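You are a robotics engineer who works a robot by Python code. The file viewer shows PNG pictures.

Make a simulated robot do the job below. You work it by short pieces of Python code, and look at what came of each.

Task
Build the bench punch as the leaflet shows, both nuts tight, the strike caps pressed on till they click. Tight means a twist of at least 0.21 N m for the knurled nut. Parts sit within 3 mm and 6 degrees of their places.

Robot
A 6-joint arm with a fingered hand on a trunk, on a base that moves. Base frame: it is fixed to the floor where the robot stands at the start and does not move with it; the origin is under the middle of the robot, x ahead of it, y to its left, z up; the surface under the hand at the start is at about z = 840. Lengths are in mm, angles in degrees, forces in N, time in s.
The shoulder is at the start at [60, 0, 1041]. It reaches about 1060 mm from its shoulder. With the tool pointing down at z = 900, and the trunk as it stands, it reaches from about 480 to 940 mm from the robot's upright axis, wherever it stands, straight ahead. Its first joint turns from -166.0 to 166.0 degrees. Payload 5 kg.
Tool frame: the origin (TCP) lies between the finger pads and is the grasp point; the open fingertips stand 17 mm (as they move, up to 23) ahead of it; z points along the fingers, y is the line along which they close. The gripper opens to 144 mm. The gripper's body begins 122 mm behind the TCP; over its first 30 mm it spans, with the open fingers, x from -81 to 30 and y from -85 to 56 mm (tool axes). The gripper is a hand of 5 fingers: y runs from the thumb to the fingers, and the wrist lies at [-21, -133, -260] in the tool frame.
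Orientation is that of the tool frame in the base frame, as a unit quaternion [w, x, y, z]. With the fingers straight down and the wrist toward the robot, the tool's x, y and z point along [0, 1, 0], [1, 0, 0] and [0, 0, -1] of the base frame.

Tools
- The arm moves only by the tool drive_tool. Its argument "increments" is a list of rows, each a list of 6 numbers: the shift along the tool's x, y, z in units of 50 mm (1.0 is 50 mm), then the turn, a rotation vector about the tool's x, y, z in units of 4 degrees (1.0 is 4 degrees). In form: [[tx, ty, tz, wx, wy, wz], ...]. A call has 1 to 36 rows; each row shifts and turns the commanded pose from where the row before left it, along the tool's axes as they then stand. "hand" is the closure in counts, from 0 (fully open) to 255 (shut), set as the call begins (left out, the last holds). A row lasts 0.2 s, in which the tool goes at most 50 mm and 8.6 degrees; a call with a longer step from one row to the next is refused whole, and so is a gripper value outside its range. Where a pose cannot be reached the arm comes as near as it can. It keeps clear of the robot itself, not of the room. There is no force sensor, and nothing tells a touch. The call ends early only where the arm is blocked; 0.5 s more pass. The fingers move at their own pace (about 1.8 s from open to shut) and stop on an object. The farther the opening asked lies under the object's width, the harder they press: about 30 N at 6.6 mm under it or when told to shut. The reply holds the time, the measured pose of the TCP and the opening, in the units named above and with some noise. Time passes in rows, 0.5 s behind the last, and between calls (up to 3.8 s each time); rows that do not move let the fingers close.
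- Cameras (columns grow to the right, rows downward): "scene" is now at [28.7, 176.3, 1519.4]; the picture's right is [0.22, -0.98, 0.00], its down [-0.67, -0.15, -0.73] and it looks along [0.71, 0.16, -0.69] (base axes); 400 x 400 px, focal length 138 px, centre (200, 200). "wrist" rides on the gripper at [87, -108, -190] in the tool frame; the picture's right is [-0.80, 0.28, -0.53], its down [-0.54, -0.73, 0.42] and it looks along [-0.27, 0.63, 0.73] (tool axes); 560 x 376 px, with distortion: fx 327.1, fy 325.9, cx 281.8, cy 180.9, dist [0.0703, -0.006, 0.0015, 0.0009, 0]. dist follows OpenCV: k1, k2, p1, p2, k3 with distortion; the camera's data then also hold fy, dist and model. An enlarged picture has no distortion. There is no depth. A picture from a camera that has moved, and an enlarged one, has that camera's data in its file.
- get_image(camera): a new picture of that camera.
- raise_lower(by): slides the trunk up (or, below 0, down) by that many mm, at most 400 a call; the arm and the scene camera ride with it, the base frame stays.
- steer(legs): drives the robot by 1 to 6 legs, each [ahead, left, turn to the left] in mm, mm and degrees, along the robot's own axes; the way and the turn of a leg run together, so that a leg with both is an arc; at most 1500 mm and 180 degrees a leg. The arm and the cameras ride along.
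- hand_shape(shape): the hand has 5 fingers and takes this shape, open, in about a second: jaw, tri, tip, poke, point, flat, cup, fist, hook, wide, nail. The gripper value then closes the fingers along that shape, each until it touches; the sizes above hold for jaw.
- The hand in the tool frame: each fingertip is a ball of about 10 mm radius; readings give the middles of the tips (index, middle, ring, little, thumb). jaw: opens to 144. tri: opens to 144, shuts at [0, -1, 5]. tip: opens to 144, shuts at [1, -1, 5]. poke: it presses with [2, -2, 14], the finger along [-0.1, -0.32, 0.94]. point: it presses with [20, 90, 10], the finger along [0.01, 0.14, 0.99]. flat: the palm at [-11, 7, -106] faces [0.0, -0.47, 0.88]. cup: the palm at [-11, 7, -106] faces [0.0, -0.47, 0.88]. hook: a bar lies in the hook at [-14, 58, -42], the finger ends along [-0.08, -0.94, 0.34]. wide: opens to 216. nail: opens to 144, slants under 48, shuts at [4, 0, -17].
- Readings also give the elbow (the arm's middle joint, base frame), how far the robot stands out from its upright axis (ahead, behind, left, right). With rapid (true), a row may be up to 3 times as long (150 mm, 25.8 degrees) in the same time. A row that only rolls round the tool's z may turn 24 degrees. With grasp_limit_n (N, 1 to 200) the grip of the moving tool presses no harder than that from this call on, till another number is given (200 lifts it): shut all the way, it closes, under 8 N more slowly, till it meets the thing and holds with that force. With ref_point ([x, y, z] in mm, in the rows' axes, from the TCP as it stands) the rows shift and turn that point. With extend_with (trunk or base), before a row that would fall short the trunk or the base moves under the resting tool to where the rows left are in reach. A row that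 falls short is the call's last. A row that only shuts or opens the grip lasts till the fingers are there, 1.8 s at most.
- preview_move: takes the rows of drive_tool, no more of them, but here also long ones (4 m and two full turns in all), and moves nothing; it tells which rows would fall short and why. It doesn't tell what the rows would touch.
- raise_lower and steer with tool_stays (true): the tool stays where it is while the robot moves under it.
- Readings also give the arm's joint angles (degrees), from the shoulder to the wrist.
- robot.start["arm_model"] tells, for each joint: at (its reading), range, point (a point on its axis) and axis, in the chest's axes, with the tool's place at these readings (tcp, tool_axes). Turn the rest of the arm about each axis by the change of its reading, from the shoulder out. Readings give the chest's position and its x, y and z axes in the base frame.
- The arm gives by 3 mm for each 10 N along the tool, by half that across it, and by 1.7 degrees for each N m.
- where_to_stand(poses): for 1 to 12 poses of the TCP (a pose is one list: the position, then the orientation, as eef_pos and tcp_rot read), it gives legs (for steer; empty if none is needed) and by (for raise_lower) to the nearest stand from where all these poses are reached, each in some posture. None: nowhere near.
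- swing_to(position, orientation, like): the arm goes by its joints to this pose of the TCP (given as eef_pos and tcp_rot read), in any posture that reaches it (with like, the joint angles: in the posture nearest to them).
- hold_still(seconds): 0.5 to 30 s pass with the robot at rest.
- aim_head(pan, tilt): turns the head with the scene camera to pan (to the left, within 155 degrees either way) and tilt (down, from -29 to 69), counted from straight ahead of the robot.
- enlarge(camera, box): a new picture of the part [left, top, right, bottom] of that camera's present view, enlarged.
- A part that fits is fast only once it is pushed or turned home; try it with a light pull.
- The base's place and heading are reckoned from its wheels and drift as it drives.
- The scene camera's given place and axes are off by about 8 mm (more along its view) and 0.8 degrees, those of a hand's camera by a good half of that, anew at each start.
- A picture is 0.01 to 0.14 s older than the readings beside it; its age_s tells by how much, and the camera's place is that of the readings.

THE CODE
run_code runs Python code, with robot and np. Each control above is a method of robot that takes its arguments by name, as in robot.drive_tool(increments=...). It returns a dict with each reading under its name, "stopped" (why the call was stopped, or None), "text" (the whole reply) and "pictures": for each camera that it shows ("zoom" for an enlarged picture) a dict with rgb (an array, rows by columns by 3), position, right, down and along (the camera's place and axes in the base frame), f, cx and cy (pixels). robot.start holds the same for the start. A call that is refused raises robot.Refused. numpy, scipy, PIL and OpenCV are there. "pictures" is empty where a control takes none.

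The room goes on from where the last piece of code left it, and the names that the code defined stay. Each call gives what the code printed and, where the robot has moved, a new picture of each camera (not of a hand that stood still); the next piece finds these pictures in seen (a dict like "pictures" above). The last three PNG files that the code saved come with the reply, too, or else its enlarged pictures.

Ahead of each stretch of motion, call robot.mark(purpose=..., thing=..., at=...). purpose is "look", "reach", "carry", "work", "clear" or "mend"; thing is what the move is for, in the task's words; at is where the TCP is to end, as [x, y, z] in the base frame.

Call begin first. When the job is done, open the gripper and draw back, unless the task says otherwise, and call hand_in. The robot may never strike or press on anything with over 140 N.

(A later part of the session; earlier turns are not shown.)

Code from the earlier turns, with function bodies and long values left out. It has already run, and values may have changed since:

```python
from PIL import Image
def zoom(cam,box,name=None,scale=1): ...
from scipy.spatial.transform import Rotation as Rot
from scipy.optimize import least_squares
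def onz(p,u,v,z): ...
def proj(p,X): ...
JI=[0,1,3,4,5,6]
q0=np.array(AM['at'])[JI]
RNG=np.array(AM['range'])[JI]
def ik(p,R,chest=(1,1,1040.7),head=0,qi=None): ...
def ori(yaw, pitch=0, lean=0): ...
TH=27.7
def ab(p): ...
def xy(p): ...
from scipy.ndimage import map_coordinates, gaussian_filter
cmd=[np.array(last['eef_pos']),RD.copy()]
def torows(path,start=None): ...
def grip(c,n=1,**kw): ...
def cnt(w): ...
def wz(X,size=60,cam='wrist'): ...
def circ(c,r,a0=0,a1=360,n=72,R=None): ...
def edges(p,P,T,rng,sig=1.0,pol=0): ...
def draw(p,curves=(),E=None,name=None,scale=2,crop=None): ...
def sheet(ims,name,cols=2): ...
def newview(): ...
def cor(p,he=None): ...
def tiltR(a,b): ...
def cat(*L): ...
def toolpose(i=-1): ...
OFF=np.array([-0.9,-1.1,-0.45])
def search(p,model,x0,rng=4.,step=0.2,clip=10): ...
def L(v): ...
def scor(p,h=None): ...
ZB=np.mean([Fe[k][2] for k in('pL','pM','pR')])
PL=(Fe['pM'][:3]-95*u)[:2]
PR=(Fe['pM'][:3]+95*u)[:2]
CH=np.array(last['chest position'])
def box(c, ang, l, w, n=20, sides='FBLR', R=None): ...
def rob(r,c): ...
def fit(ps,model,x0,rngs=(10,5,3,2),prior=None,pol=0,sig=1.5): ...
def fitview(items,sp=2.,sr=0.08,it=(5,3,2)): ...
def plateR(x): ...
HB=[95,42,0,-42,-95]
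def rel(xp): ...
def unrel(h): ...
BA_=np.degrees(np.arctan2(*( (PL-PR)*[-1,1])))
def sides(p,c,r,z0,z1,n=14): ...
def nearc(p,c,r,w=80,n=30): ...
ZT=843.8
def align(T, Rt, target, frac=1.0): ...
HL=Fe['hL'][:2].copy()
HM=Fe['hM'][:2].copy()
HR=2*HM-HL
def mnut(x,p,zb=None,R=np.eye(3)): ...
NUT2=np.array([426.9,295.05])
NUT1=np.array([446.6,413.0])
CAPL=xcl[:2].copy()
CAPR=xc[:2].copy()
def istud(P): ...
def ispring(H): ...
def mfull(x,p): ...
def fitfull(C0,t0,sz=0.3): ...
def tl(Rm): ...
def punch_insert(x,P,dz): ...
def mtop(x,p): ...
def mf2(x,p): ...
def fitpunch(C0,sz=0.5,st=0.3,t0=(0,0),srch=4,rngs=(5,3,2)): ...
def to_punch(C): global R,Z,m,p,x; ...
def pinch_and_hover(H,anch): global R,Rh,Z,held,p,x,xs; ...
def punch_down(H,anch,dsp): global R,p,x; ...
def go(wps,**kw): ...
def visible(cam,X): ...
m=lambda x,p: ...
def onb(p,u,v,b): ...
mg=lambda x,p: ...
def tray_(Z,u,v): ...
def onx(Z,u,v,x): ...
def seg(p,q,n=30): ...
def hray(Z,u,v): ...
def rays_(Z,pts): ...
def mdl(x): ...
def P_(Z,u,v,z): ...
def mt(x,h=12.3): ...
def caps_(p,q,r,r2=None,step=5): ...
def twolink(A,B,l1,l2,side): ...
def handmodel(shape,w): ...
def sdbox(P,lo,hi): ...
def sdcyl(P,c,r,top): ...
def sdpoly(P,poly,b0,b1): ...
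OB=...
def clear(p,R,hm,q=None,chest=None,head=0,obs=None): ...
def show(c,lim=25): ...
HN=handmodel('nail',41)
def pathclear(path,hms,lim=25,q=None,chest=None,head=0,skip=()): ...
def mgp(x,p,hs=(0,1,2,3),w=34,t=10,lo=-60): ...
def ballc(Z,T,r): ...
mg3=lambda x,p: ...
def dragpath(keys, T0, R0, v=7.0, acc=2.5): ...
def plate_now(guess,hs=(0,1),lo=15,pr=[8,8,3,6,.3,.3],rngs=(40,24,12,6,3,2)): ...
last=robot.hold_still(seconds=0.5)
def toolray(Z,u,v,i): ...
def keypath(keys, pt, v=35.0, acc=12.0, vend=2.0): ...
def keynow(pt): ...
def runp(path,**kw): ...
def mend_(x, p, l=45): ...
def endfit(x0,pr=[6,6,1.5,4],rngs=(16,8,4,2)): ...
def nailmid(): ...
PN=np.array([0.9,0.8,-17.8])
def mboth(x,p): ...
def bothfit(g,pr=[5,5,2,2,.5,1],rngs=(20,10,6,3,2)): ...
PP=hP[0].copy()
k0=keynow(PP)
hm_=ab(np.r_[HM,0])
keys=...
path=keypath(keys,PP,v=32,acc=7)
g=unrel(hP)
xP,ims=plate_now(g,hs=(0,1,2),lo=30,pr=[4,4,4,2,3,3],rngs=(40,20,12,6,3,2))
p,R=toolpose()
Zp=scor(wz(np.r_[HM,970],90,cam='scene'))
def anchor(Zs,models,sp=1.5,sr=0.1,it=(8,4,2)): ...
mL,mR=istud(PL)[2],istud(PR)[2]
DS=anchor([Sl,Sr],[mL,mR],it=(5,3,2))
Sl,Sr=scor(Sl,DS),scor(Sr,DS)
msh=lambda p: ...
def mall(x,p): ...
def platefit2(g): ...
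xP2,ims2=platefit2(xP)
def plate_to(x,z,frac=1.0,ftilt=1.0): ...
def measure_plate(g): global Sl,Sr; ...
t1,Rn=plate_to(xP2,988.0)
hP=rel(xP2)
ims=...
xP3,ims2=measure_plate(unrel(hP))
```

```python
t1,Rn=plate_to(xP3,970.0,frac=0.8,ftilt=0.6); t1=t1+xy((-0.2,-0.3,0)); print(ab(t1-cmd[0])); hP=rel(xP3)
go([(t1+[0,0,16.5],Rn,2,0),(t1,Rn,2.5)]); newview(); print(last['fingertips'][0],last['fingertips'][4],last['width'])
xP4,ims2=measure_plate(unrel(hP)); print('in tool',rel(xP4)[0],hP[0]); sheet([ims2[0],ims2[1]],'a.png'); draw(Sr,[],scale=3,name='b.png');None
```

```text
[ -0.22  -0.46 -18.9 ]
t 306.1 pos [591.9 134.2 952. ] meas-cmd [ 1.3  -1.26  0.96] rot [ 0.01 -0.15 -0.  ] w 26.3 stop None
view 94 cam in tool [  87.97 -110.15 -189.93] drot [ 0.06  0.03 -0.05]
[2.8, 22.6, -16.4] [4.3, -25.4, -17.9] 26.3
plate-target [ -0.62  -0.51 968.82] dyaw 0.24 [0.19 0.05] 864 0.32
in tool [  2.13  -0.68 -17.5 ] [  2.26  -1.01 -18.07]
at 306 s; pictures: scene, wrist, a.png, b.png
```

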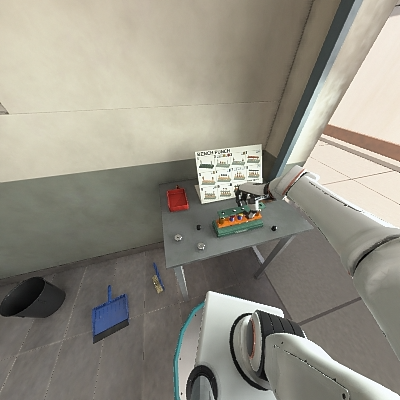

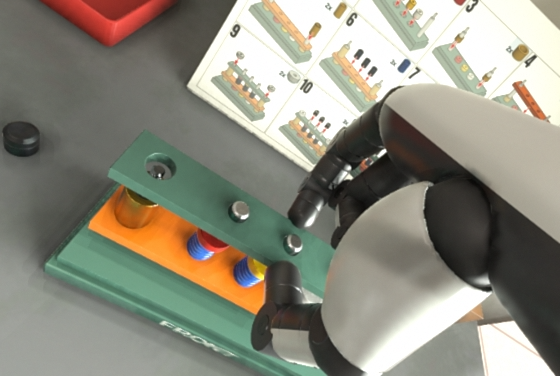

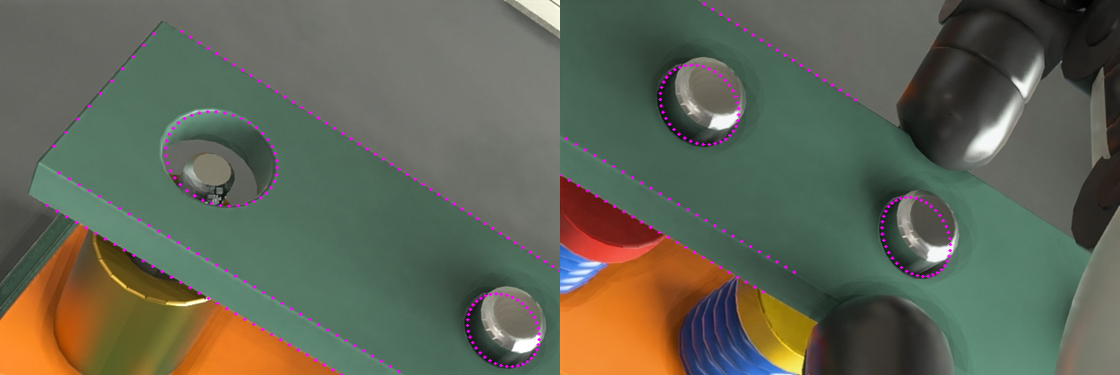

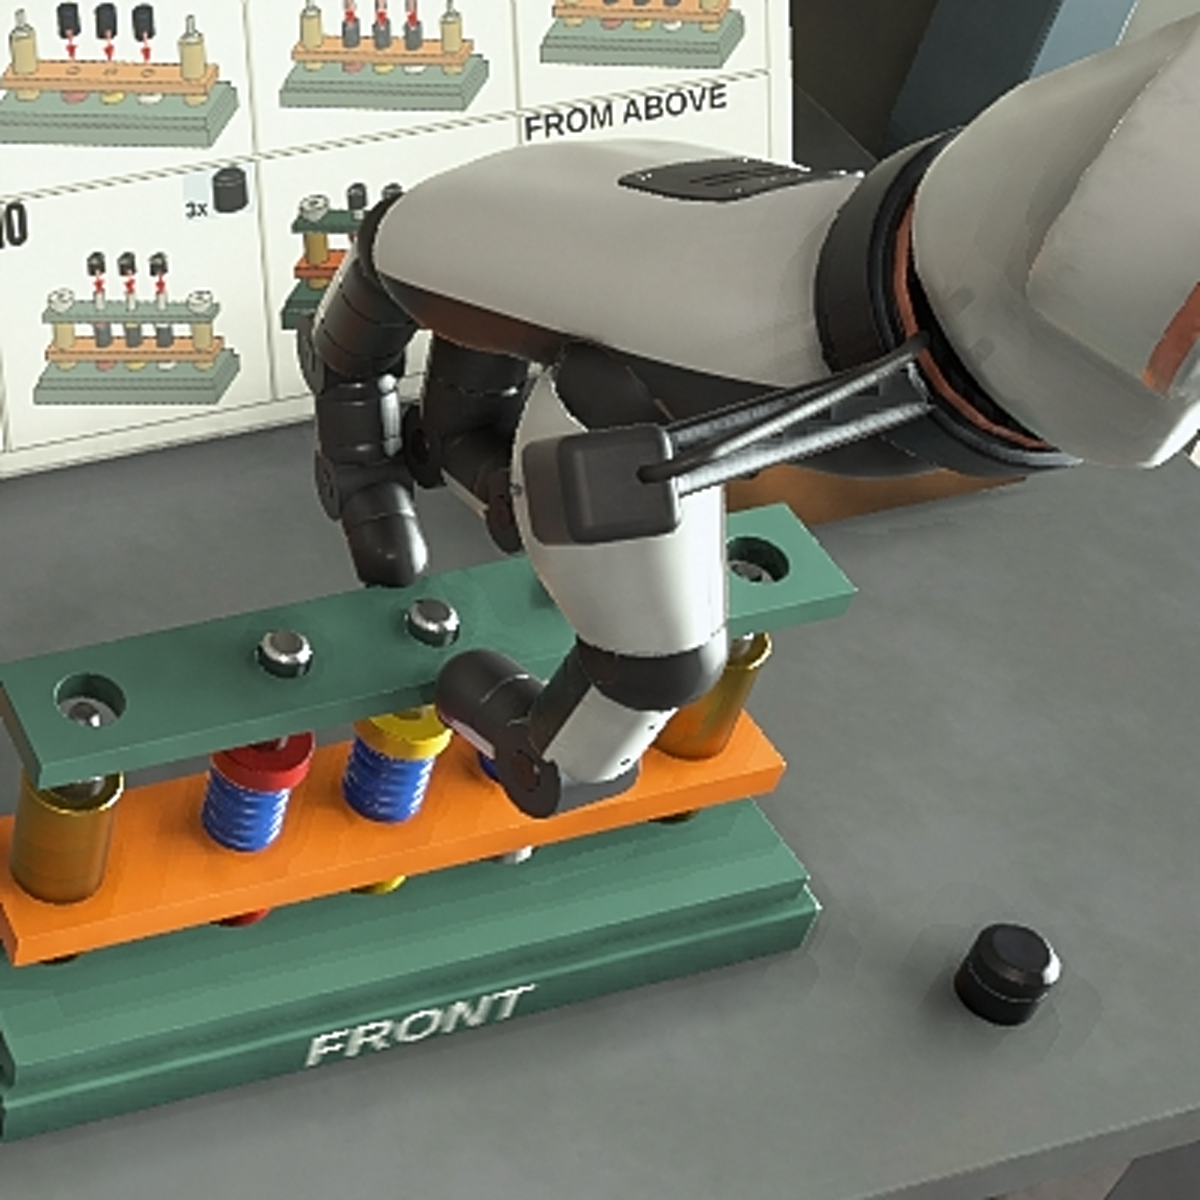

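```python
t1,Rn=plate_to(xP4,950.2,frac=0.6,ftilt=0.0); print(ab(t1-cmd[0])); hP=rel(xP4)
robot.mark(purpose='carry',thing='green top plate',at=L(t1))
go([(t1+[0,0,11],Rn,3.5,0),(t1,Rn,2.5)]); newview(); print(last['fingertips'],last['width'])
xP5,ims2=measure_plate(unrel(hP)); print('in tool',rel(xP5)[0],hP[0]); sheet([ims2[0],ims2[1]],'a.png'); draw(Sr,[],scale=3,name='b.png');None
```

```text
[  0.37   0.3  -18.62]
t 307.7 pos [592.8 134.5 932.9] meas-cmd [ 2.01 -1.39  0.48] rot [ 0.01 -0.15  0.14] w 26.3 stop None
view 95 cam in tool [  87.75 -109.85 -188.72] drot [ 0.07  0.01 -0.  ]
[[2.8, 22.6, -16.4], [-11.9, -3.0, -83.3], [-35.7, -5.6, -92.8], [-53.2, -7.9, -99.8], [4.3, -25.4, -17.9]] 26.3
plate-target [ -0.35  -0.21 950.33] dyaw 0.26 [0.26 0.57] 791 0.65
in tool [  2.41  -1.17 -18.24] [  2.13  -0.68 -17.5 ]
at 308 s; pictures: scene, wrist, a.png, b.png
```

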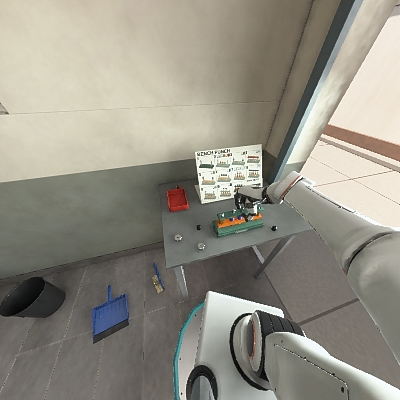

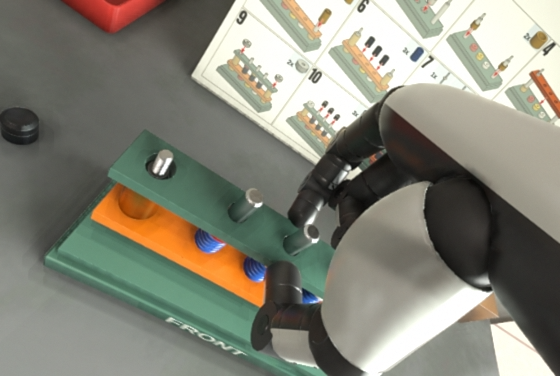

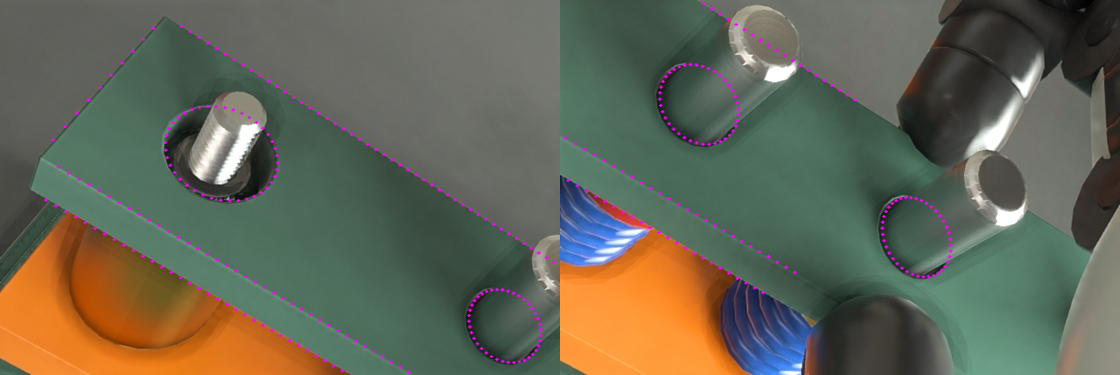

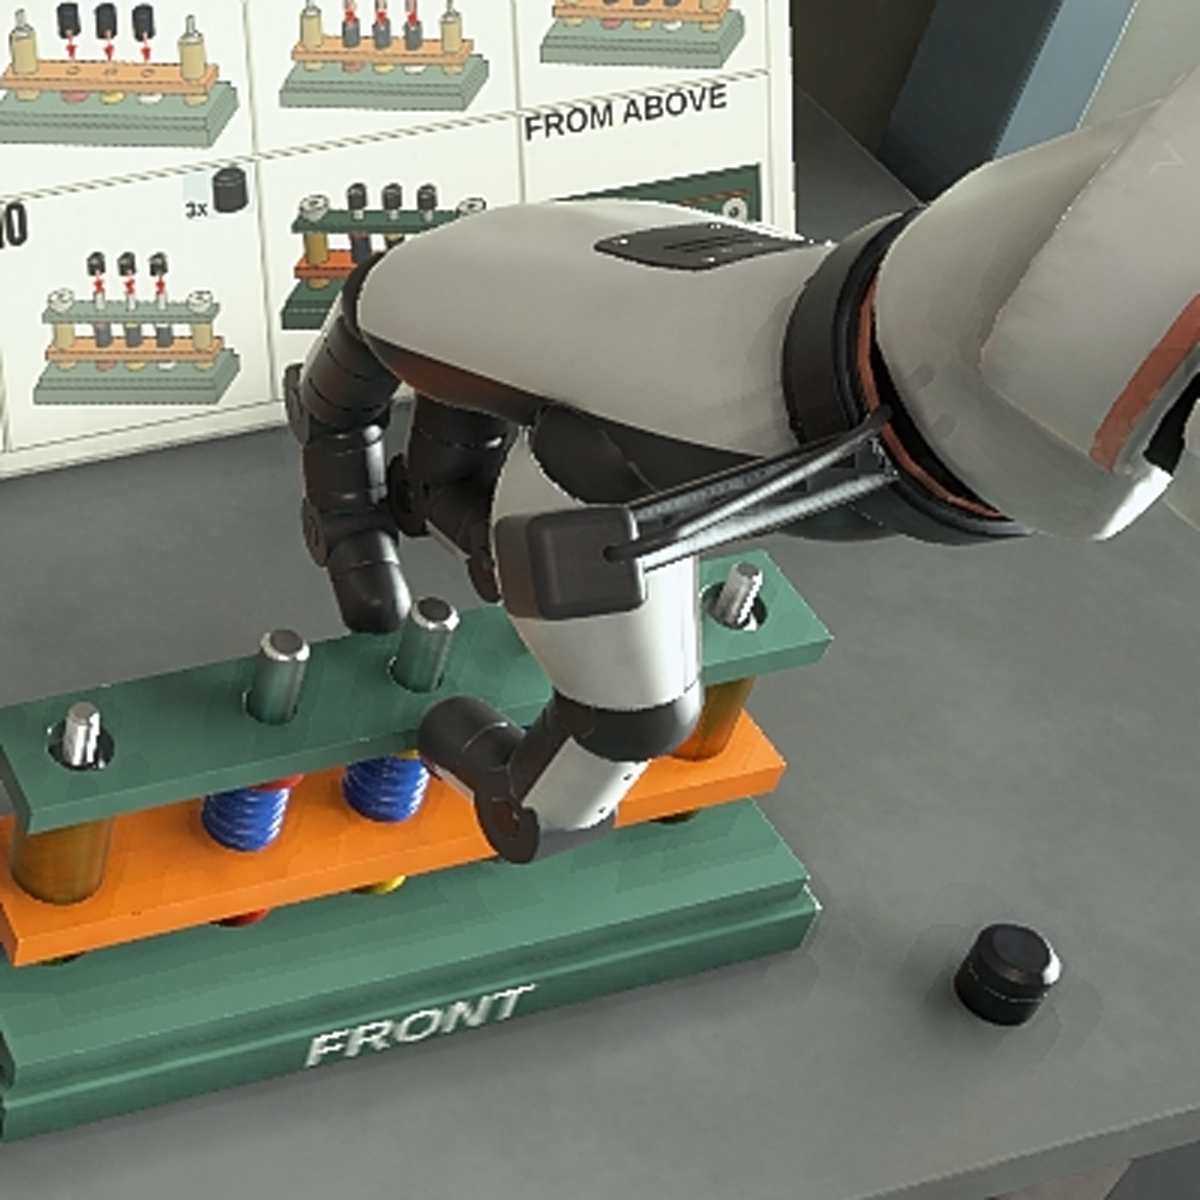

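```python
print(ab(NUT1),ab(NUT2),ab(PL),ab(PR),ab(CAPL),ab(CAPR),RNG)
def scan(P,z,gs,pt=PN,pi=1.5,le=0,chest=None):
    q=np.array(last['joint angles'])[JI]; out=[]
    for g_ in gs:
        R=ori(TH+g_,pi,le); best=None
        for qi in (q,q0):
            qq,e=ik(np.r_[P,z]-R@pt,R,CH if chest is None else chest,qi=qi)
            if best is None or e<best[1]-0.01: best=(qq,e)
        print(g_,best[0].round(),round(best[1],1))
print('NUT2'); scan(NUT2,ZT+10,range(-60,91,20))
print('NUT1'); scan(NUT1,ZT+10,range(-60,91,30))
print('PL'); scan(PL,960,range(-80,91,20))
print('PR'); scan(PR,960,range(-80,91,20))
```

```text
[587.4  158.07] [515.13  62.79] [584.52 -58.24] [ 583.45 -248.24] [617.79  45.83] [ 511.21 -321.03] [[-164.  164.]
 [ -84.  118.]
 [   2.  147.]
 [-164.  164.]
 [-164.  164.]
 [-172.  172.]]
NUT2
-60 [-66. -10. 137. -64.  79.  98.] 0.0
-40 [-64. -19. 144. -65.  64.  87.] 0.0
-20 [-57. -24. 147. -58.  48.  67.] 14.1
0 [-46. -27. 147. -32.  33.  28.] 26.8
20 [-33. -26. 147.  13.  30. -39.] 23.0
40 [-24. -23. 147.  36.  42. -89.] 4.2
60 [ -19.  -15.  141.   34.   58. -115.] 0.0
80 [ -19.   -7.  134.   25.   72. -134.] 0.0
NUT1
-60 [-70.   8. 118. -64.  83.  98.] 0.0
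-30 [-67.  -3. 130. -65.  58.  86.] 0.0
0 [-58. -11. 138. -53.  30.  59.] 0.0
30 [-45. -11. 138.  22.  20. -41.] 0.0
60 [ -36.   -3.  130.   39.   45. -100.] 0.0
90 [ -33.    8.  117.   26.   70. -129.] 0.0
PL
-80 [-43.  -8. 119. -67.  92.  80.] 0.0
-60 [-41. -16. 126. -63.  76.  69.] 0.0
-40 [-36. -23. 132. -53.  59.  51.] 0.0
-20 [-27. -27. 134. -31.  43.  20.] 0.0
0 [-17. -26. 134.   1.  41. -29.] 0.0
20 [ -9. -21. 130.  20.  52. -71.] 0.0
40 [  -5.  -14.  124.   22.   68. -101.] 0.0
60 [  -4.   -6.  116.   17.   83. -123.] 0.0
80 [  -5.    2.  108.    8.   98. -142.] 0.0
PR
-80 [-15.  -9. 120. -61.  70.  66.] 0.0
-60 [ -9. -15. 125. -49.  52.  48.] 0.0
-40 [ -1. -18. 127. -25.  39.  13.] 0.0
-20 [  7. -16. 126.   7.  39. -36.] 0.0
0 [ 14. -11. 122.  22.  52. -76.] 0.0
20 [  17.   -4.  115.   23.   69. -103.] 0.0
40 [  18.    4.  106.   16.   85. -124.] 0.0
60 [  16.   11.   97.    6.  101. -144.] 0.0
80 [  14.   18.   88.   -7.  117. -164.] 0.0
at 308 s; pictures: none, as the robot has not moved
```

```python
OB['asm']=lambda P:np.minimum.reduce([sdbox(P,(540,-283,800),(628,-23,ZB)),sdbox(P,(564,-268,800),(604,-38,950))]+[sdcyl(P,ab(H),6,975) for H in (HL,HM,HR)]+[sdcyl(P,ab(H),4,965) for H in (PL,PR)])
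OB['capL']=lambda P:sdcyl(P,ab(CAPL),11,ZT+23); OB['capR']=lambda P:sdcyl(P,ab(CAPR),11,ZT+23)
k0=keynow(PN); n2=ab(NUT2); print(k0)
keys=[k0,k0+[0,0,46,0,0,0],[570,-90,1008,18,1.5,0],[530,30,950,50,1.5,0],[n2[0],n2[1],ZT+10+24,60,1.5,0]]
path=[(cmd[0]+[0,0,0.7],cmd[1].copy())]+keypath(keys,PN,v=42,acc=10); pathclear(path[3:],[HN],25); print(robot.preview_move(increments=torows(path))['text'][:300])
```

```text
[ 586.21 -153.9   950.26    0.44    2.68   -1.6 ]
rows 12 ik err 0.0 q end [ -19.  -18.  140.   30.   61. -113.] {'bench': (22.9, 'ttip', 11)}
every row is in reach
fingertips at the last pose, as now bent (base frame): [[427.0, 316.0, 877.0], [440.0, 287.0, 943.0], [464.0, 283.0, 953.0], [481.0, 281.0, 960.0], [424.0, 267.0, 877.0]]
at 308 s; pictures: scene, wrist
```

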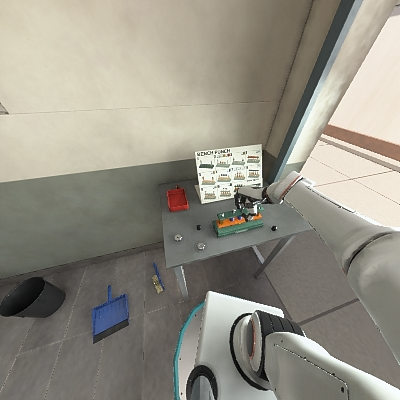

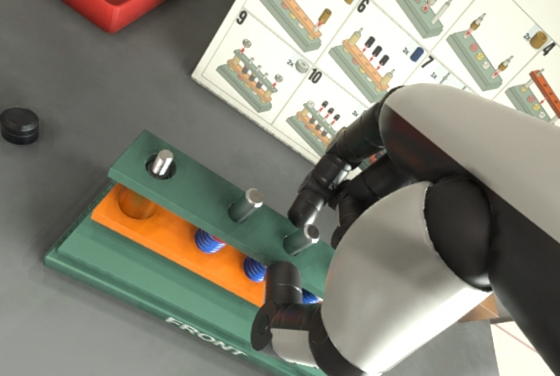

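```python
robot.mark(purpose='clear',thing='green top plate',at=L(cmd[0]+[0,0,46]))
path=[(cmd[0]+[0,0,0.2],cmd[1].copy()),(cmd[0]+[0,0,0.5],cmd[1].copy())]+keypath([k0+[0,0,0.5,0,0,0]]+keys[1:],PN,v=42,acc=10)
robot.mark(purpose='reach',thing='knurled nut',at=L(path[-1][0]-[0,0,24]))
runp(path,hand=cnt(42)); newview(); print(last['fingertips'][0],last['fingertips'][4],last['width'])
Z=wz(np.r_[NUT2,ZT+10],55); x=search(Z,mnut,[*NUT2,16,12,4.4],4); xN,i=fit(Z,mnut,x,rngs=(8,5,3,2),prior=[4,4,.5,.5,.3]); print(xN,i['inl'],i['med'])
draw(Z,[mnut(xN,Z)],scale=2,name='a.png'); Zp=scor(wz(np.r_[HM,950],90,cam='scene')); Image.fromarray(Zp['rgb']).resize((1000,1000),Image.LANCZOS).save('b.png')
```

```text
t 312.2 pos [428.8 293.5 860.1] meas-cmd [ 1.01 -1.18  0.11] rot [ 0.1  -0.21  0.35] w 42.4 stop None
view 96 cam in tool [  87.8  -109.19 -189.85] drot [-0.09  0.12 -0.17]
[2.3, 32.0, -15.8] [2.6, -32.0, -17.0] 42.4
[428.57 297.98  15.83  11.74   4.58] 72 0.8304722504492765
at 312 s; pictures: scene, wrist, a.png, b.png
```

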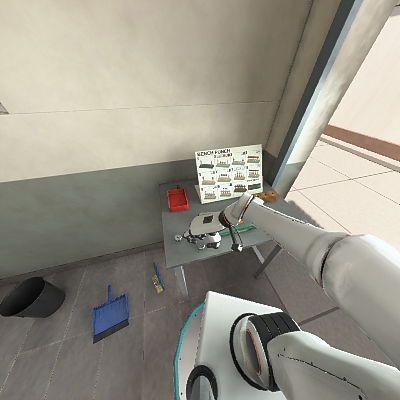

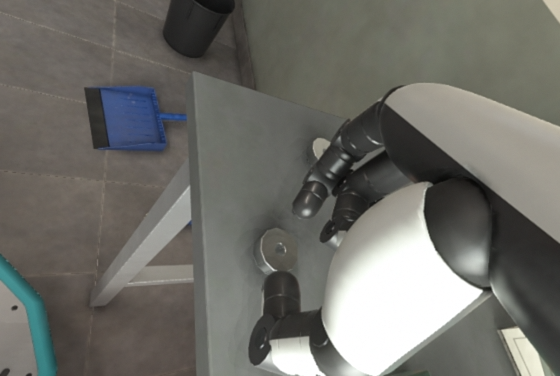

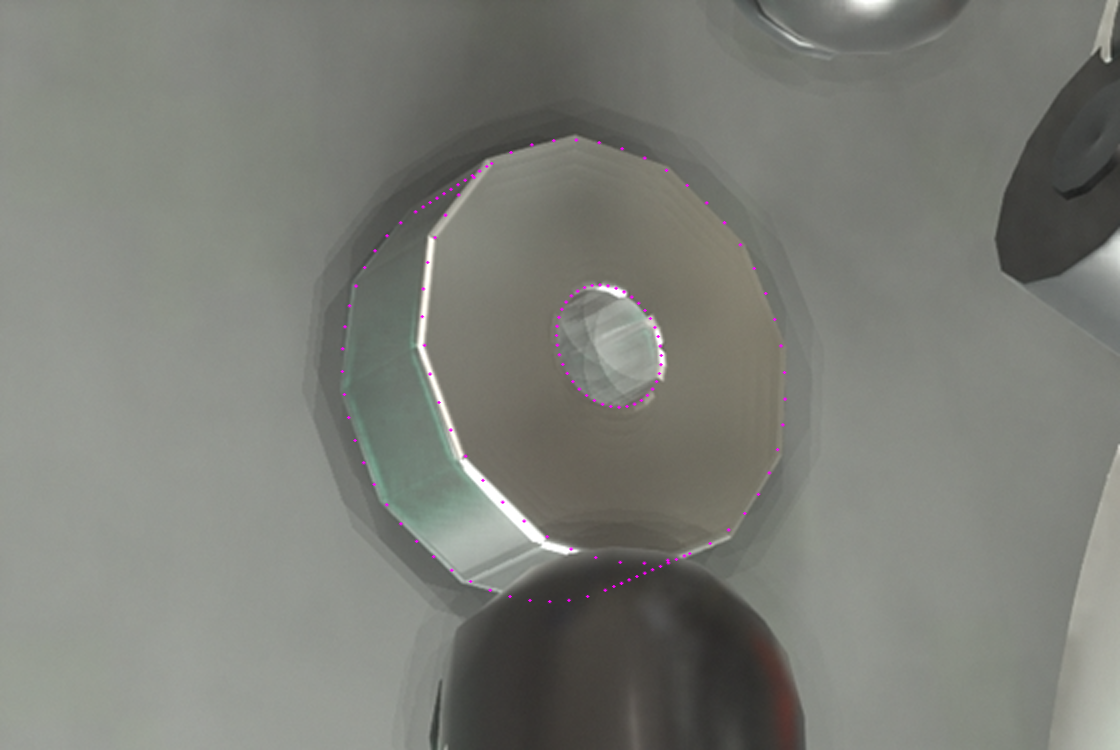

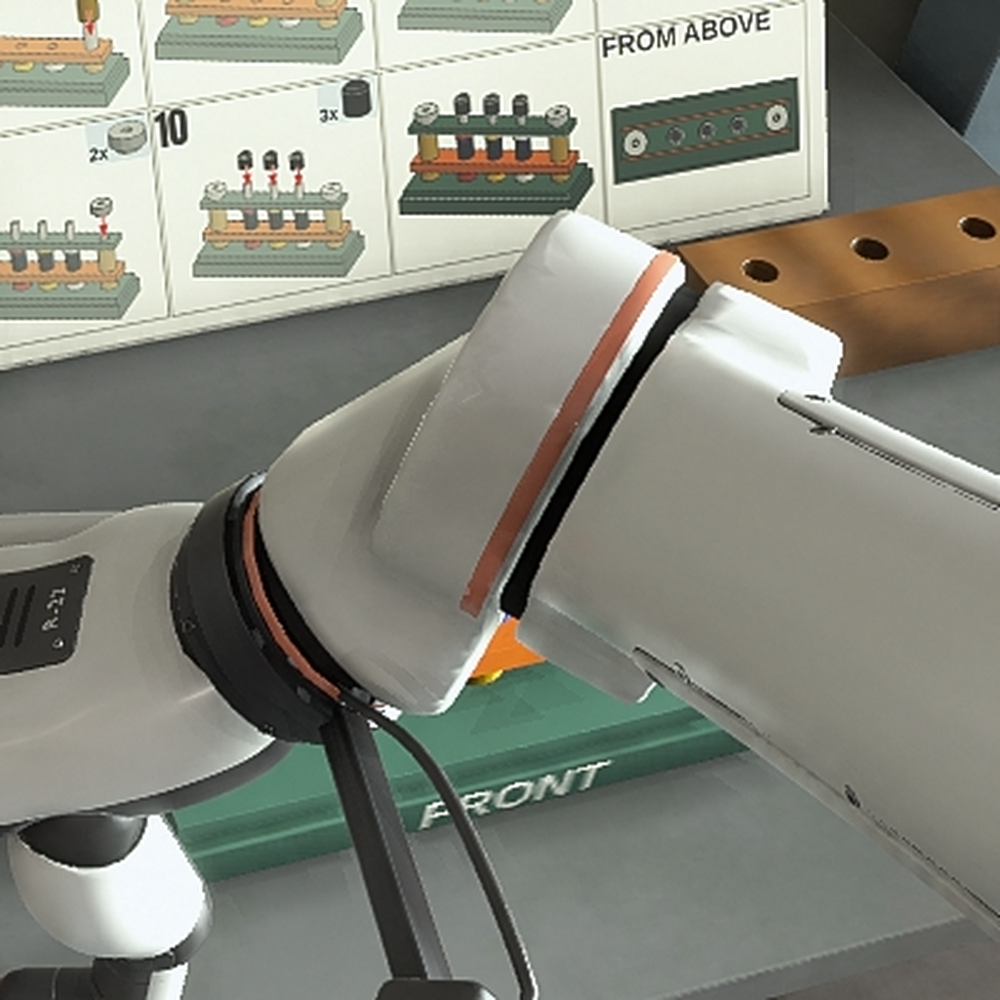

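```python
def poly12(c,Rr,ph,R=np.eye(3),ks=range(12),n=5):
    V=[c+R@np.array([Rr*np.cos(np.radians(ph+30*k)),Rr*np.sin(np.radians(ph+30*k)),0]) for k in range(13)]
    P=[];T=[]
    for k in ks:
        for t in np.linspace(0.15,0.85,n): P.append(V[k]*(1-t)+V[k+1]*t); T.append((V[k+1]-V[k])/np.linalg.norm(V[k+1]-V[k]))
    return np.array(P),np.array(T)
NR,NH=16.1,12.
def mn12(x,p,Rr=None,h=None):
    # x: top centre xyz, phase, tiltx, tilty
    Rr=NR if Rr is None else Rr; h=NH if h is None else h; R=tiltR(x[4],x[5]); c=np.array(x[:3]); v=R.T@(p['position']-c); az=np.degrees(np.arctan2(v[1],v[0]))
    k0_=int(np.round((az-x[3]-15)/30)); ks=[(k0_+j)%12 for j in (-2,-1,0,1,2)]
    return cat(poly12(c,Rr,x[3],R),poly12(c-h*R[:,2],Rr,x[3],R,ks),circ(c,4.5,n=36,R=R))
V0=onz(Z,577/2,135/2,ZT+12)-np.r_[xN[:2],ZT+12]; ph0=np.degrees(np.arctan2(V0[1],V0[0]))%30; print(np.linalg.norm(V0),ph0)
x,i=fit(Z,lambda x,p:mn12([x[0],x[1],ZT+12,x[2],0,0],p,x[3],x[4]),[*xN[:2],ph0,16.1,12],rngs=(6,4,2)); print(x,i['inl'],i['med'])
Zn=scor(wz(np.r_[NUT2,ZT+10],40,cam='scene')); xx=[x[0],x[1],ZT+12,x[2],0,0]
sheet([draw(Z,[mn12(xx,Z,x[3],x[4])],scale=1.5),draw(Zn,[mn12(xx,Zn,x[3],x[4])],scale=2)],'a.png'); print(toolpose()[0]-cmd[0]-OFF)
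```

```text
16.13459956219363 27.49280939806887
[428.43 297.71  27.1   16.34  11.28] 91 0.18476200872124646
[ 0.78 -0.44  0.21]
at 312 s; pictures: a.png
```

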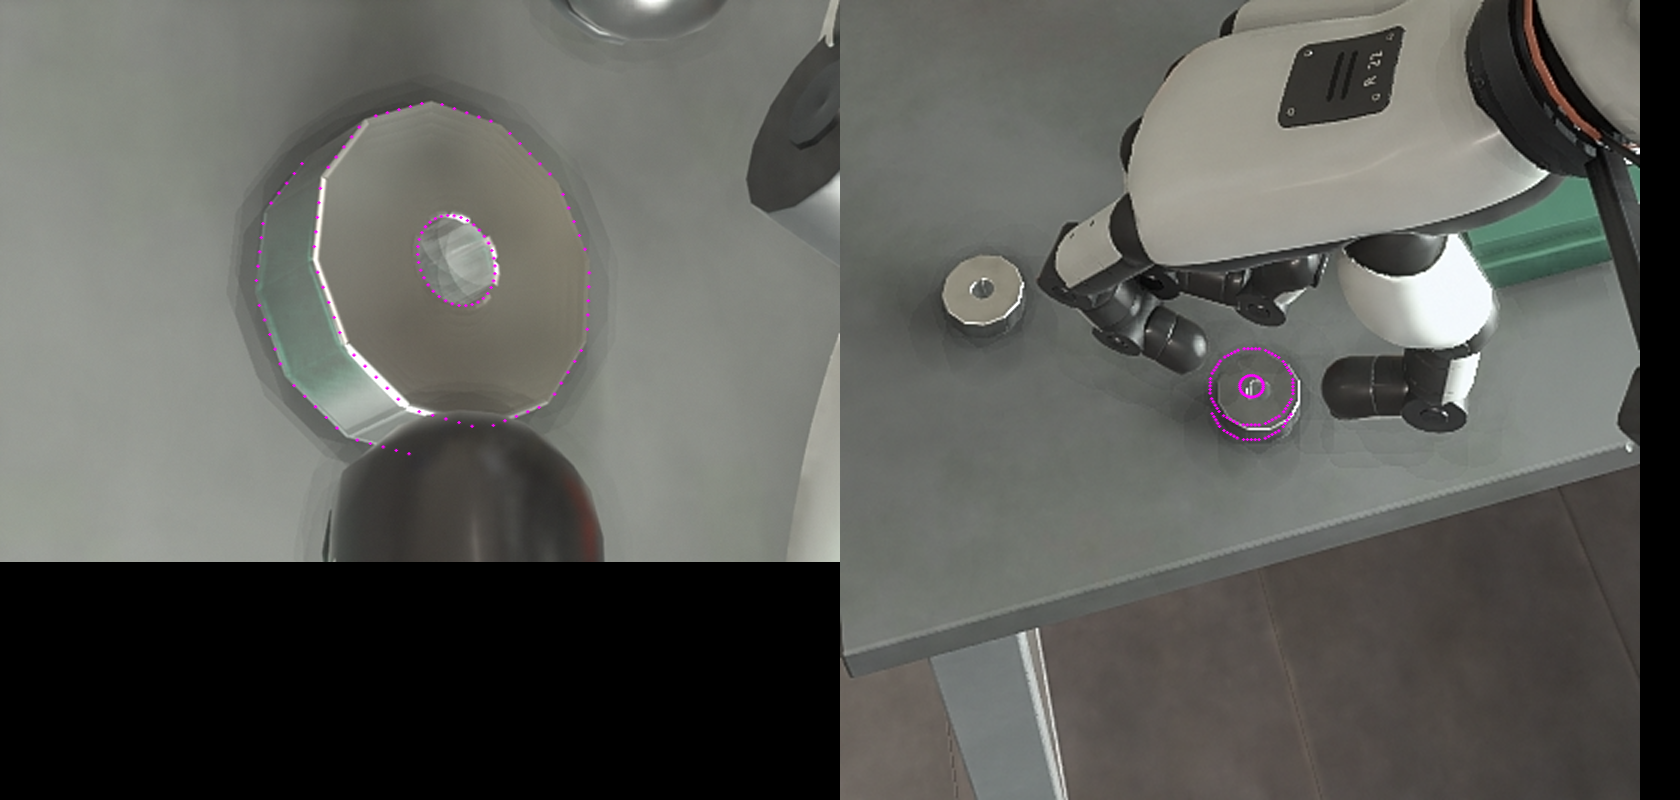

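```python
NR=16.2
xN,i=fit([Z,Zn],mn12,[x[0],x[1],ZT+12.5,27.1,0,0],rngs=(6,4,2),prior=[3,3,3,3,.01,.01]); print(xN,i['inl'],i['med'])
Zhand96=Zn; Zw96=cor(zoom('wrist',[220,90,480,376])); TP96=toolpose()
R2=ori(102,1.3,0); p,R=toolpose(); PNg=np.array([2.0,0.3,-17.8])
tgt=np.r_[xN[:2],xN[2]-12+7.6]; pe=cmd[0]+(tgt-R2@PNg)-p; print(pe-cmd[0])
go([(pe+[0,0,15],R2,25,6),(pe,R2,4)]); print(last['fingertips'][0],last['fingertips'][4])
grip(255,2,grasp_limit_n=10); print(last['fingertips'][0],last['fingertips'][4],last['width'])
robot.mark(purpose='carry',thing='knurled nut',at=L(np.r_[PL,950]))
go([(pe+[0,0,14],None,5)]); newview(); print(last['fingertips'][0],last['fingertips'][4],last['width'])
Z=wz(xN[:3]+[0,0,11],55); Zn=scor(wz(xN[:3]+[0,0,11],40,cam='scene')); g=xN.copy(); g[2]+=11.5; g=search(Z,mn12,g,3)
xN2,i=fit([Z,Zn],mn12,g,rngs=(10,6,4,2),prior=[3,3,3,6,4,4]); p,R=toolpose(); print(xN2,i['inl'],i['med'],'in tool',R.T@(xN2[:3]-p))
sheet([draw(Z,[mn12(xN2,Z)],scale=1.5),draw(Zn,[mn12(xN2,Zn)],scale=2)],'a.png')
```

```text
[428.28 297.6  856.22  26.72  -0.    -0.  ] 109 0.9678329184289185
[  2.55   4.98 -25.73]
t 314.2 pos [430.3 298.7 835. ] meas-cmd [-0.03 -0.96  0.74] rot [-0.02 -0.14  0.06] w 42.4 stop None
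[2.3, 32.0, -15.8] [2.6, -32.0, -17.0]
t 315.9 pos [430.3 298.6 835. ] meas-cmd [-0.03 -1.06  0.74] rot [-0.02 -0.14  0.06] w 25.6 stop None
[3.9, 22.0, -16.2] [3.3, -26.1, -17.9] 25.6
t 317.0 pos [431.1 298.  848.1] meas-cmd [ 0.77 -1.66 -0.16] rot [-0.02 -0.14  0.06] w 25.7 stop None
view 97 cam in tool [  88.4  -110.15 -189.26] drot [-0.11  0.03  0.09]
[3.1, 22.0, -16.0] [3.3, -26.1, -17.9] 25.7
[425.72 294.98 872.99  26.73  -2.57   1.01] 146 0.594545141418876 in tool [  4.66  -1.18 -25.3 ]
at 317 s; pictures: scene, wrist, a.png
```

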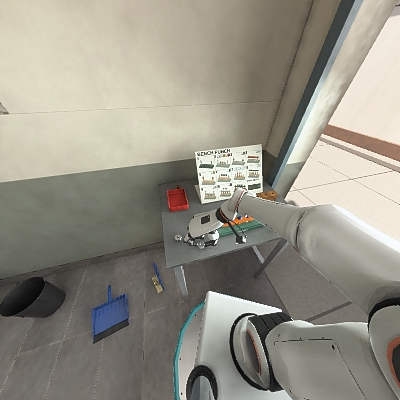

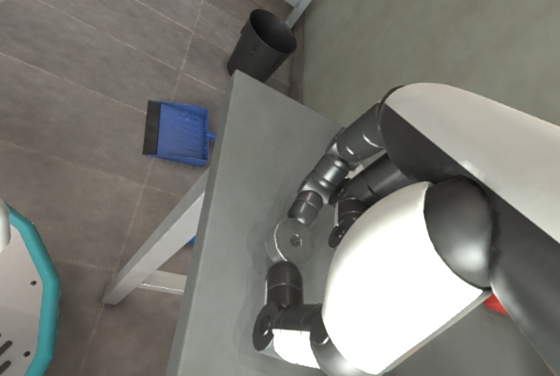

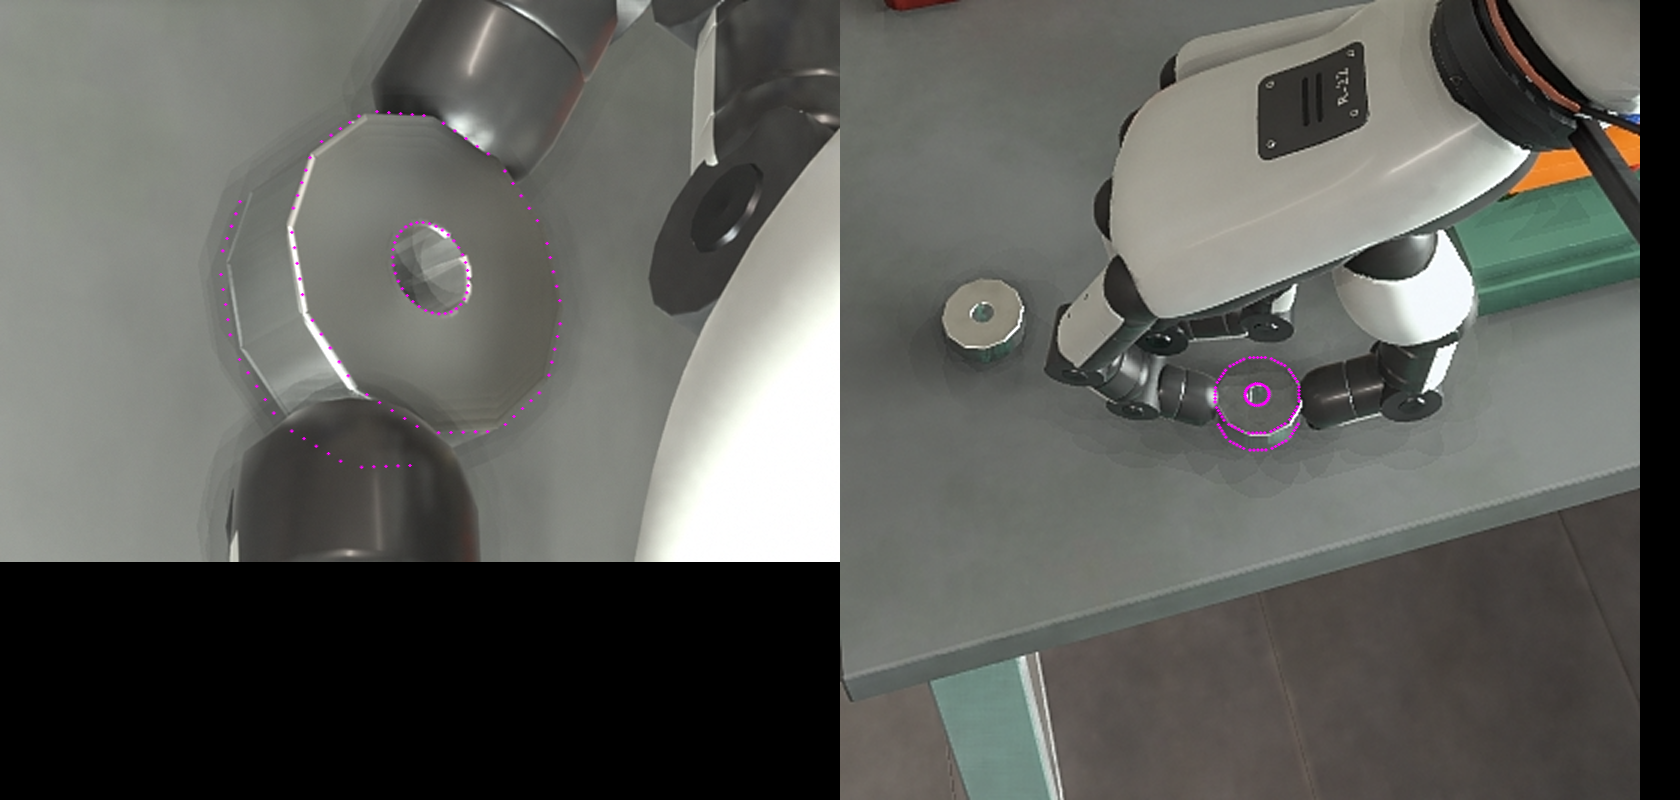

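```python
p,R=toolpose(); hN=R.T@(xN2[:3]-p); RNt=R.T@tiltR(xN2[4],xN2[5]); phN=xN2[3]-102
k0=keynow(hN); pl=ab(PL); print(k0,hN)
keys=[k0,[k0[0]+5,k0[1]-3,930,70,1.3,0],[560,-10,992,62,1.3,0],[pl[0]+1.3,pl[1]+0.6,983,58,1.3,0]]
path=keypath(keys,hN,v=38,acc=9); HNs=handmodel('nail',26); pathclear(path,[HNs],25)
runp(path); newview(); print(last['fingertips'][0],last['fingertips'][4],last['width'])
p,R=toolpose(); g=np.r_[p+R@hN,phN+TH+58,0,0]
Z=wz(g[:3]-[0,0,12],75); Zn=scor(scor(wz(g[:3],40,cam='scene')),DS)
sheet([draw(Z,[mn12(g,Z),mL(Z)],scale=1.5),draw(Zn,[mn12(g,Zn),mL(Zn),mR(Zn)],scale=2)],'a.png')
```

```text
[515.35  64.85 873.53  74.3    1.3   -0.  ] [  4.66  -1.18 -25.3 ]
rows 10 ik err 0.0 q end [  -4.   -7.  115.   16.   84. -120.] {'bench': (17.1, 'itip', 0), 'asm': (5.5, 'thumb', 9)}
t 319.5 pos [549.8 221.3 959.1] meas-cmd [-0.46 -1.38  1.37] rot [-0.15  0.05  0.29] w 26.1 stop None
view 98 cam in tool [  87.01 -108.17 -190.54] drot [-0.06 -0.03 -0.02]
[3.1, 22.0, -16.0] [3.3, -26.1, -17.9] 26.1
at 319 s; pictures: scene, wrist, a.png
```

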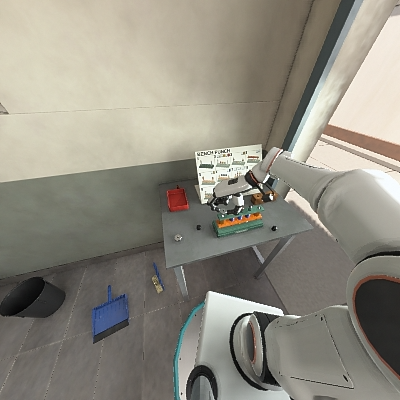

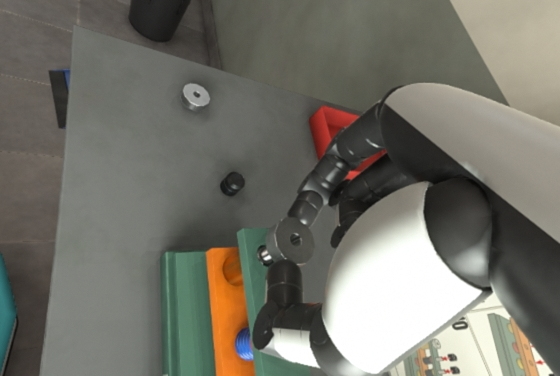

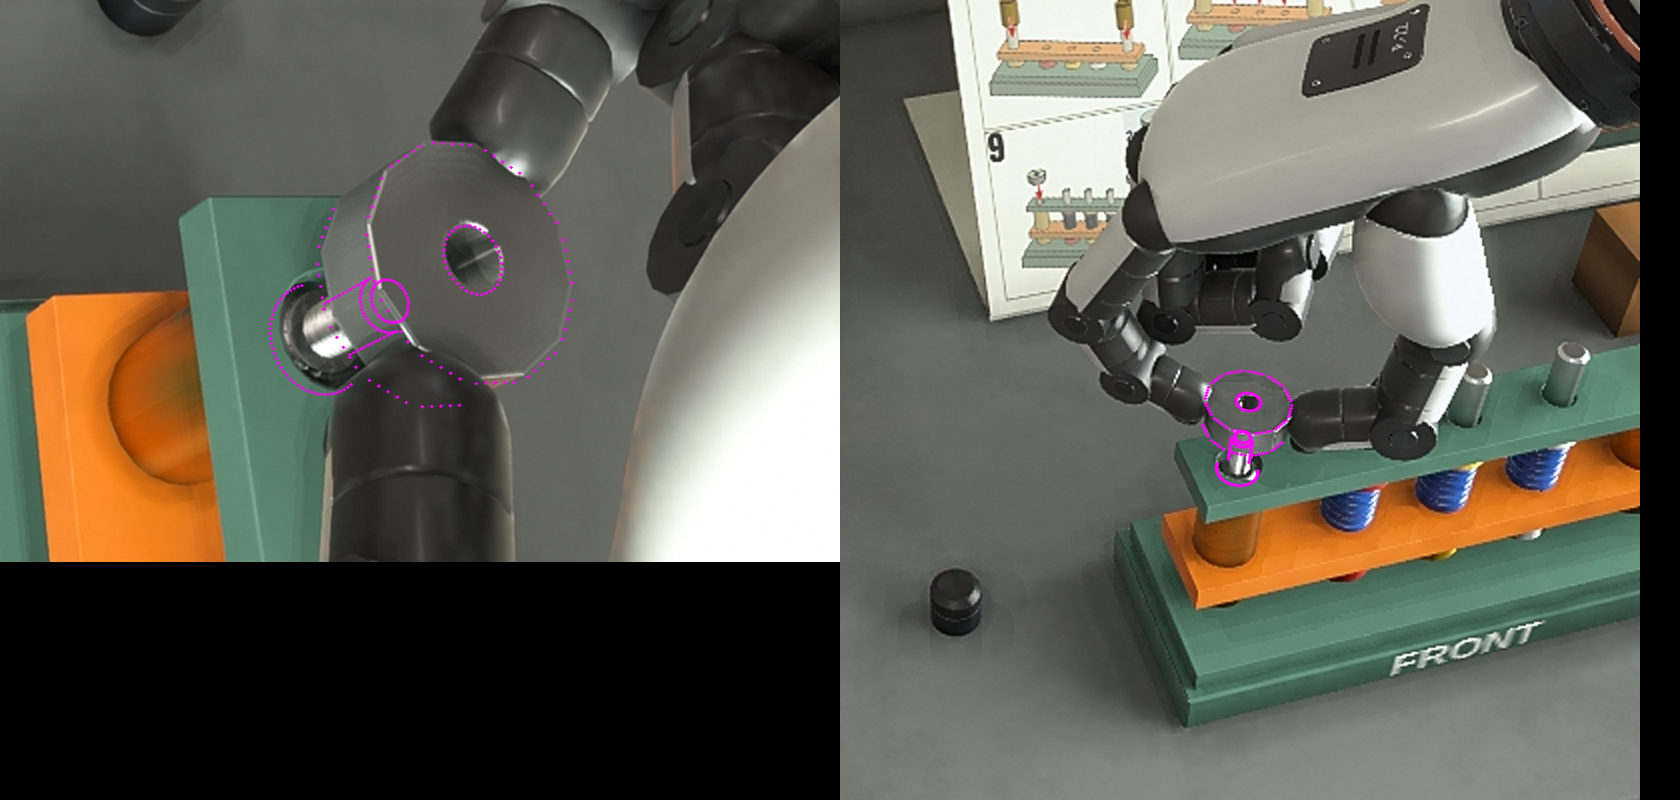

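```python
xPl=np.r_[HM,949.75,BA_,0,0]
def mstud(P): return lambda p:cat(sides(p,P,3.95,ZB+74,ZB+84,14),nearc(p,[*P,ZB+73.3],4,85,24))
def mpe(x,p,s=1):
    Rp=plateR(x); c=x[:3]
    return cat(circ(c+s*95*Rp[:,1],8.6,n=40,R=Rp),box(c+s*80*Rp[:,1],0,70,34,n=20,sides='FB',R=Rp),box(c+s*80*Rp[:,1]-10*Rp[:,2],0,70,34,n=20,sides='F',R=Rp))
Zs_n=scor(scor(wz(np.r_[HM,950],40,cam='scene')),DS)
xPl2,i=fit([Zs_n,Zn],lambda x,p:cat(mgp(x,p,hs=(0,4),lo=-115)),xPl,rngs=(4,3,2),prior=[1,1,1,.5,.3,.3]); print('plate',ab(xPl2[:3]-np.r_[HM,0]),xPl2[3:],i['inl'])
ims=fitview([(np.r_[PL,ZB+78],40,mstud(PL))],it=(10,5,3,2),sp=0.8)
p,R=toolpose(); g=np.r_[p+R@hN,phN+TH+58,0,0]; Z=wz(g[:3],50)
xN3,i=fit([Z,Zn],mn12,g,rngs=(8,5,3,2),prior=[2,2,2,6,4,4]); print(xN3,i['inl'],i['med'],'in tool',R.T@(xN3[:3]-p))
bot=xN3[:3]-12*tiltR(xN3[4],xN3[5])[:,2]; print('bottom-stud',ab(bot-np.r_[PL,ZB+90.75]))
sheet([ims[0],draw(Z,[mn12(xN3,Z)],scale=1),draw(Zs_n,[mgp(xPl2,Zs_n,hs=(0,4),lo=-115)],scale=1.4)],'a.png')
```

```text
plate [  0.    -0.56 949.55] [27.46 -0.01  0.11] 421
view fit [-0.03  0.01 -0.01 -0.03 -0.7  -0.34] inl 30 35
[545.34 220.51 982.53  11.02  -2.05   1.61] 139 0.5585638883628077 in tool [  4.33   0.05 -24.51]
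bottom-stud [ 0.32 -0.24  6.05]
at 319 s; pictures: a.png
```

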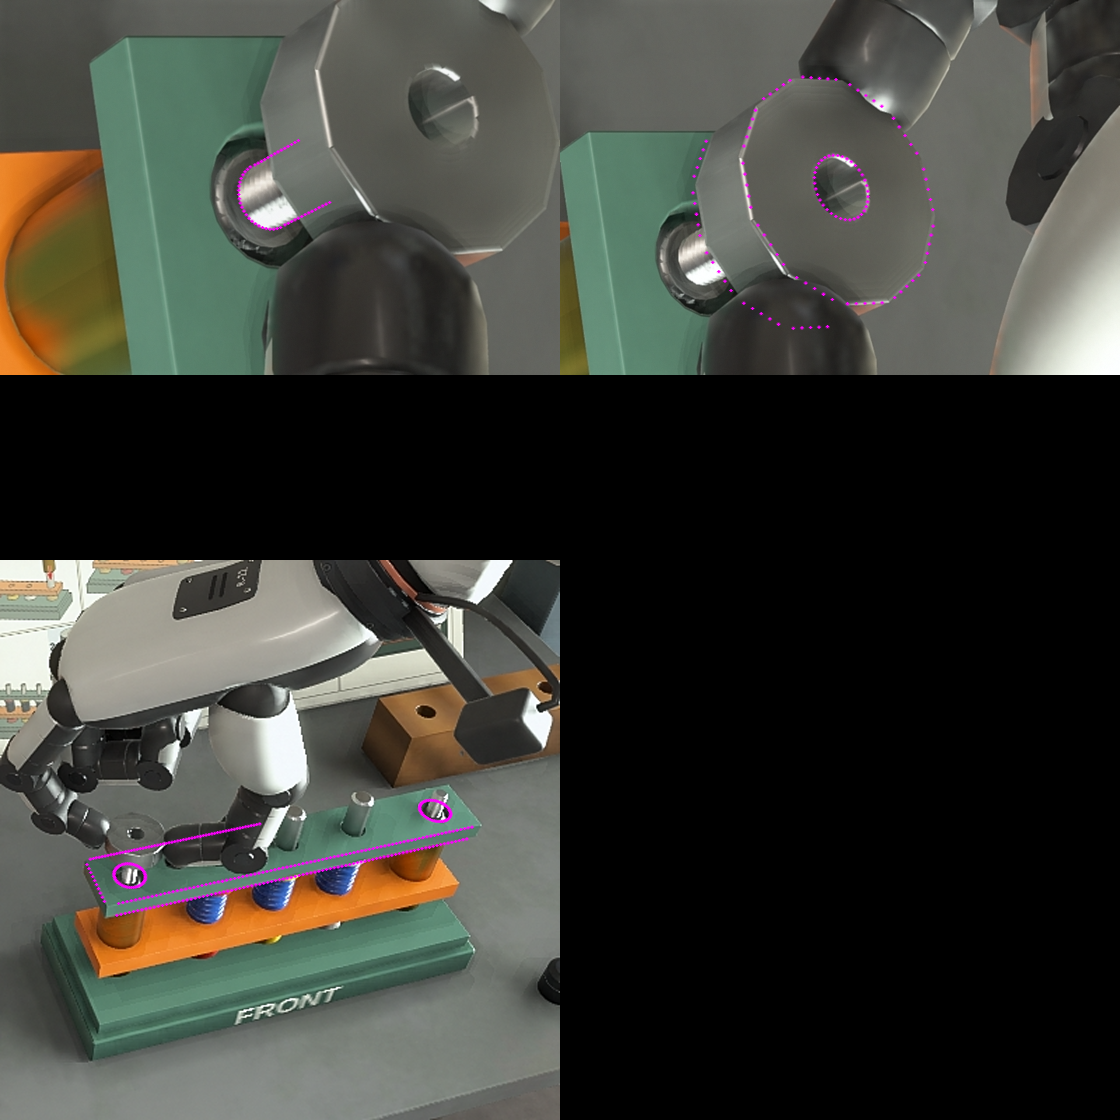

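```python
hN=R.T@(xN3[:3]-p)
t1,Rn=align(bot,tiltR(xN3[4],xN3[5]),np.r_[PL,ZB+90.75-4.0],0.4); print(ab(t1-cmd[0]))
robot.mark(purpose='carry',thing='knurled nut (onto the left stud)',at=L(t1))
go([(t1+[0,0,7],Rn,2.5,0),(t1,Rn,1.7)]); newview(); print(last['fingertips'][0],last['fingertips'][4],last['width'])
def nutlook(g,P=PL,pr=[2,2,2,10,3,3],rngs=(10,6,3,2),name='a.png'):
    Z=wz(g[:3],50); Zn=scor(scor(wz(g[:3],40,cam='scene')),DS)
    x,i=fit([Z,Zn],mn12,g,rngs=rngs,prior=pr); p,R=toolpose(); print('nut',ab(x[:3]-np.r_[P,949.7]),'phase',round(x[3]%30,1),x[4:],i['inl'],round(i['med'],2),'in tool',R.T@(x[:3]-p),'defl',p-cmd[0]-OFF)
    sheet([draw(Z,[mn12(x,Z)],scale=1.5),draw(Zn,[mn12(x,Zn)],scale=2)],name); return x
p,R=toolpose(); xN4=nutlook(np.r_[p+R@hN,xN3[3],0,0])
```

```text
[-0.11  0.33 -9.99]
t 321.3 pos [550.9 221.9 947.9] meas-cmd [ 0.89 -1.02  0.16] rot [ 0.02 -0.26  0.28] w 25.8 stop None
view 99 cam in tool [  87.2  -108.05 -190.4 ] drot [-0.13  0.23  0.07]
[3.1, 22.0, -16.0] [3.3, -26.1, -17.9] 25.8
nut [ 0.4   0.35 23.11] phase 9.4 [-0.08  1.88] 147 0.52 in tool [  4.6   -0.66 -25.28] defl [0.66 0.05 0.33]
at 321 s; pictures: scene, wrist, a.png
```

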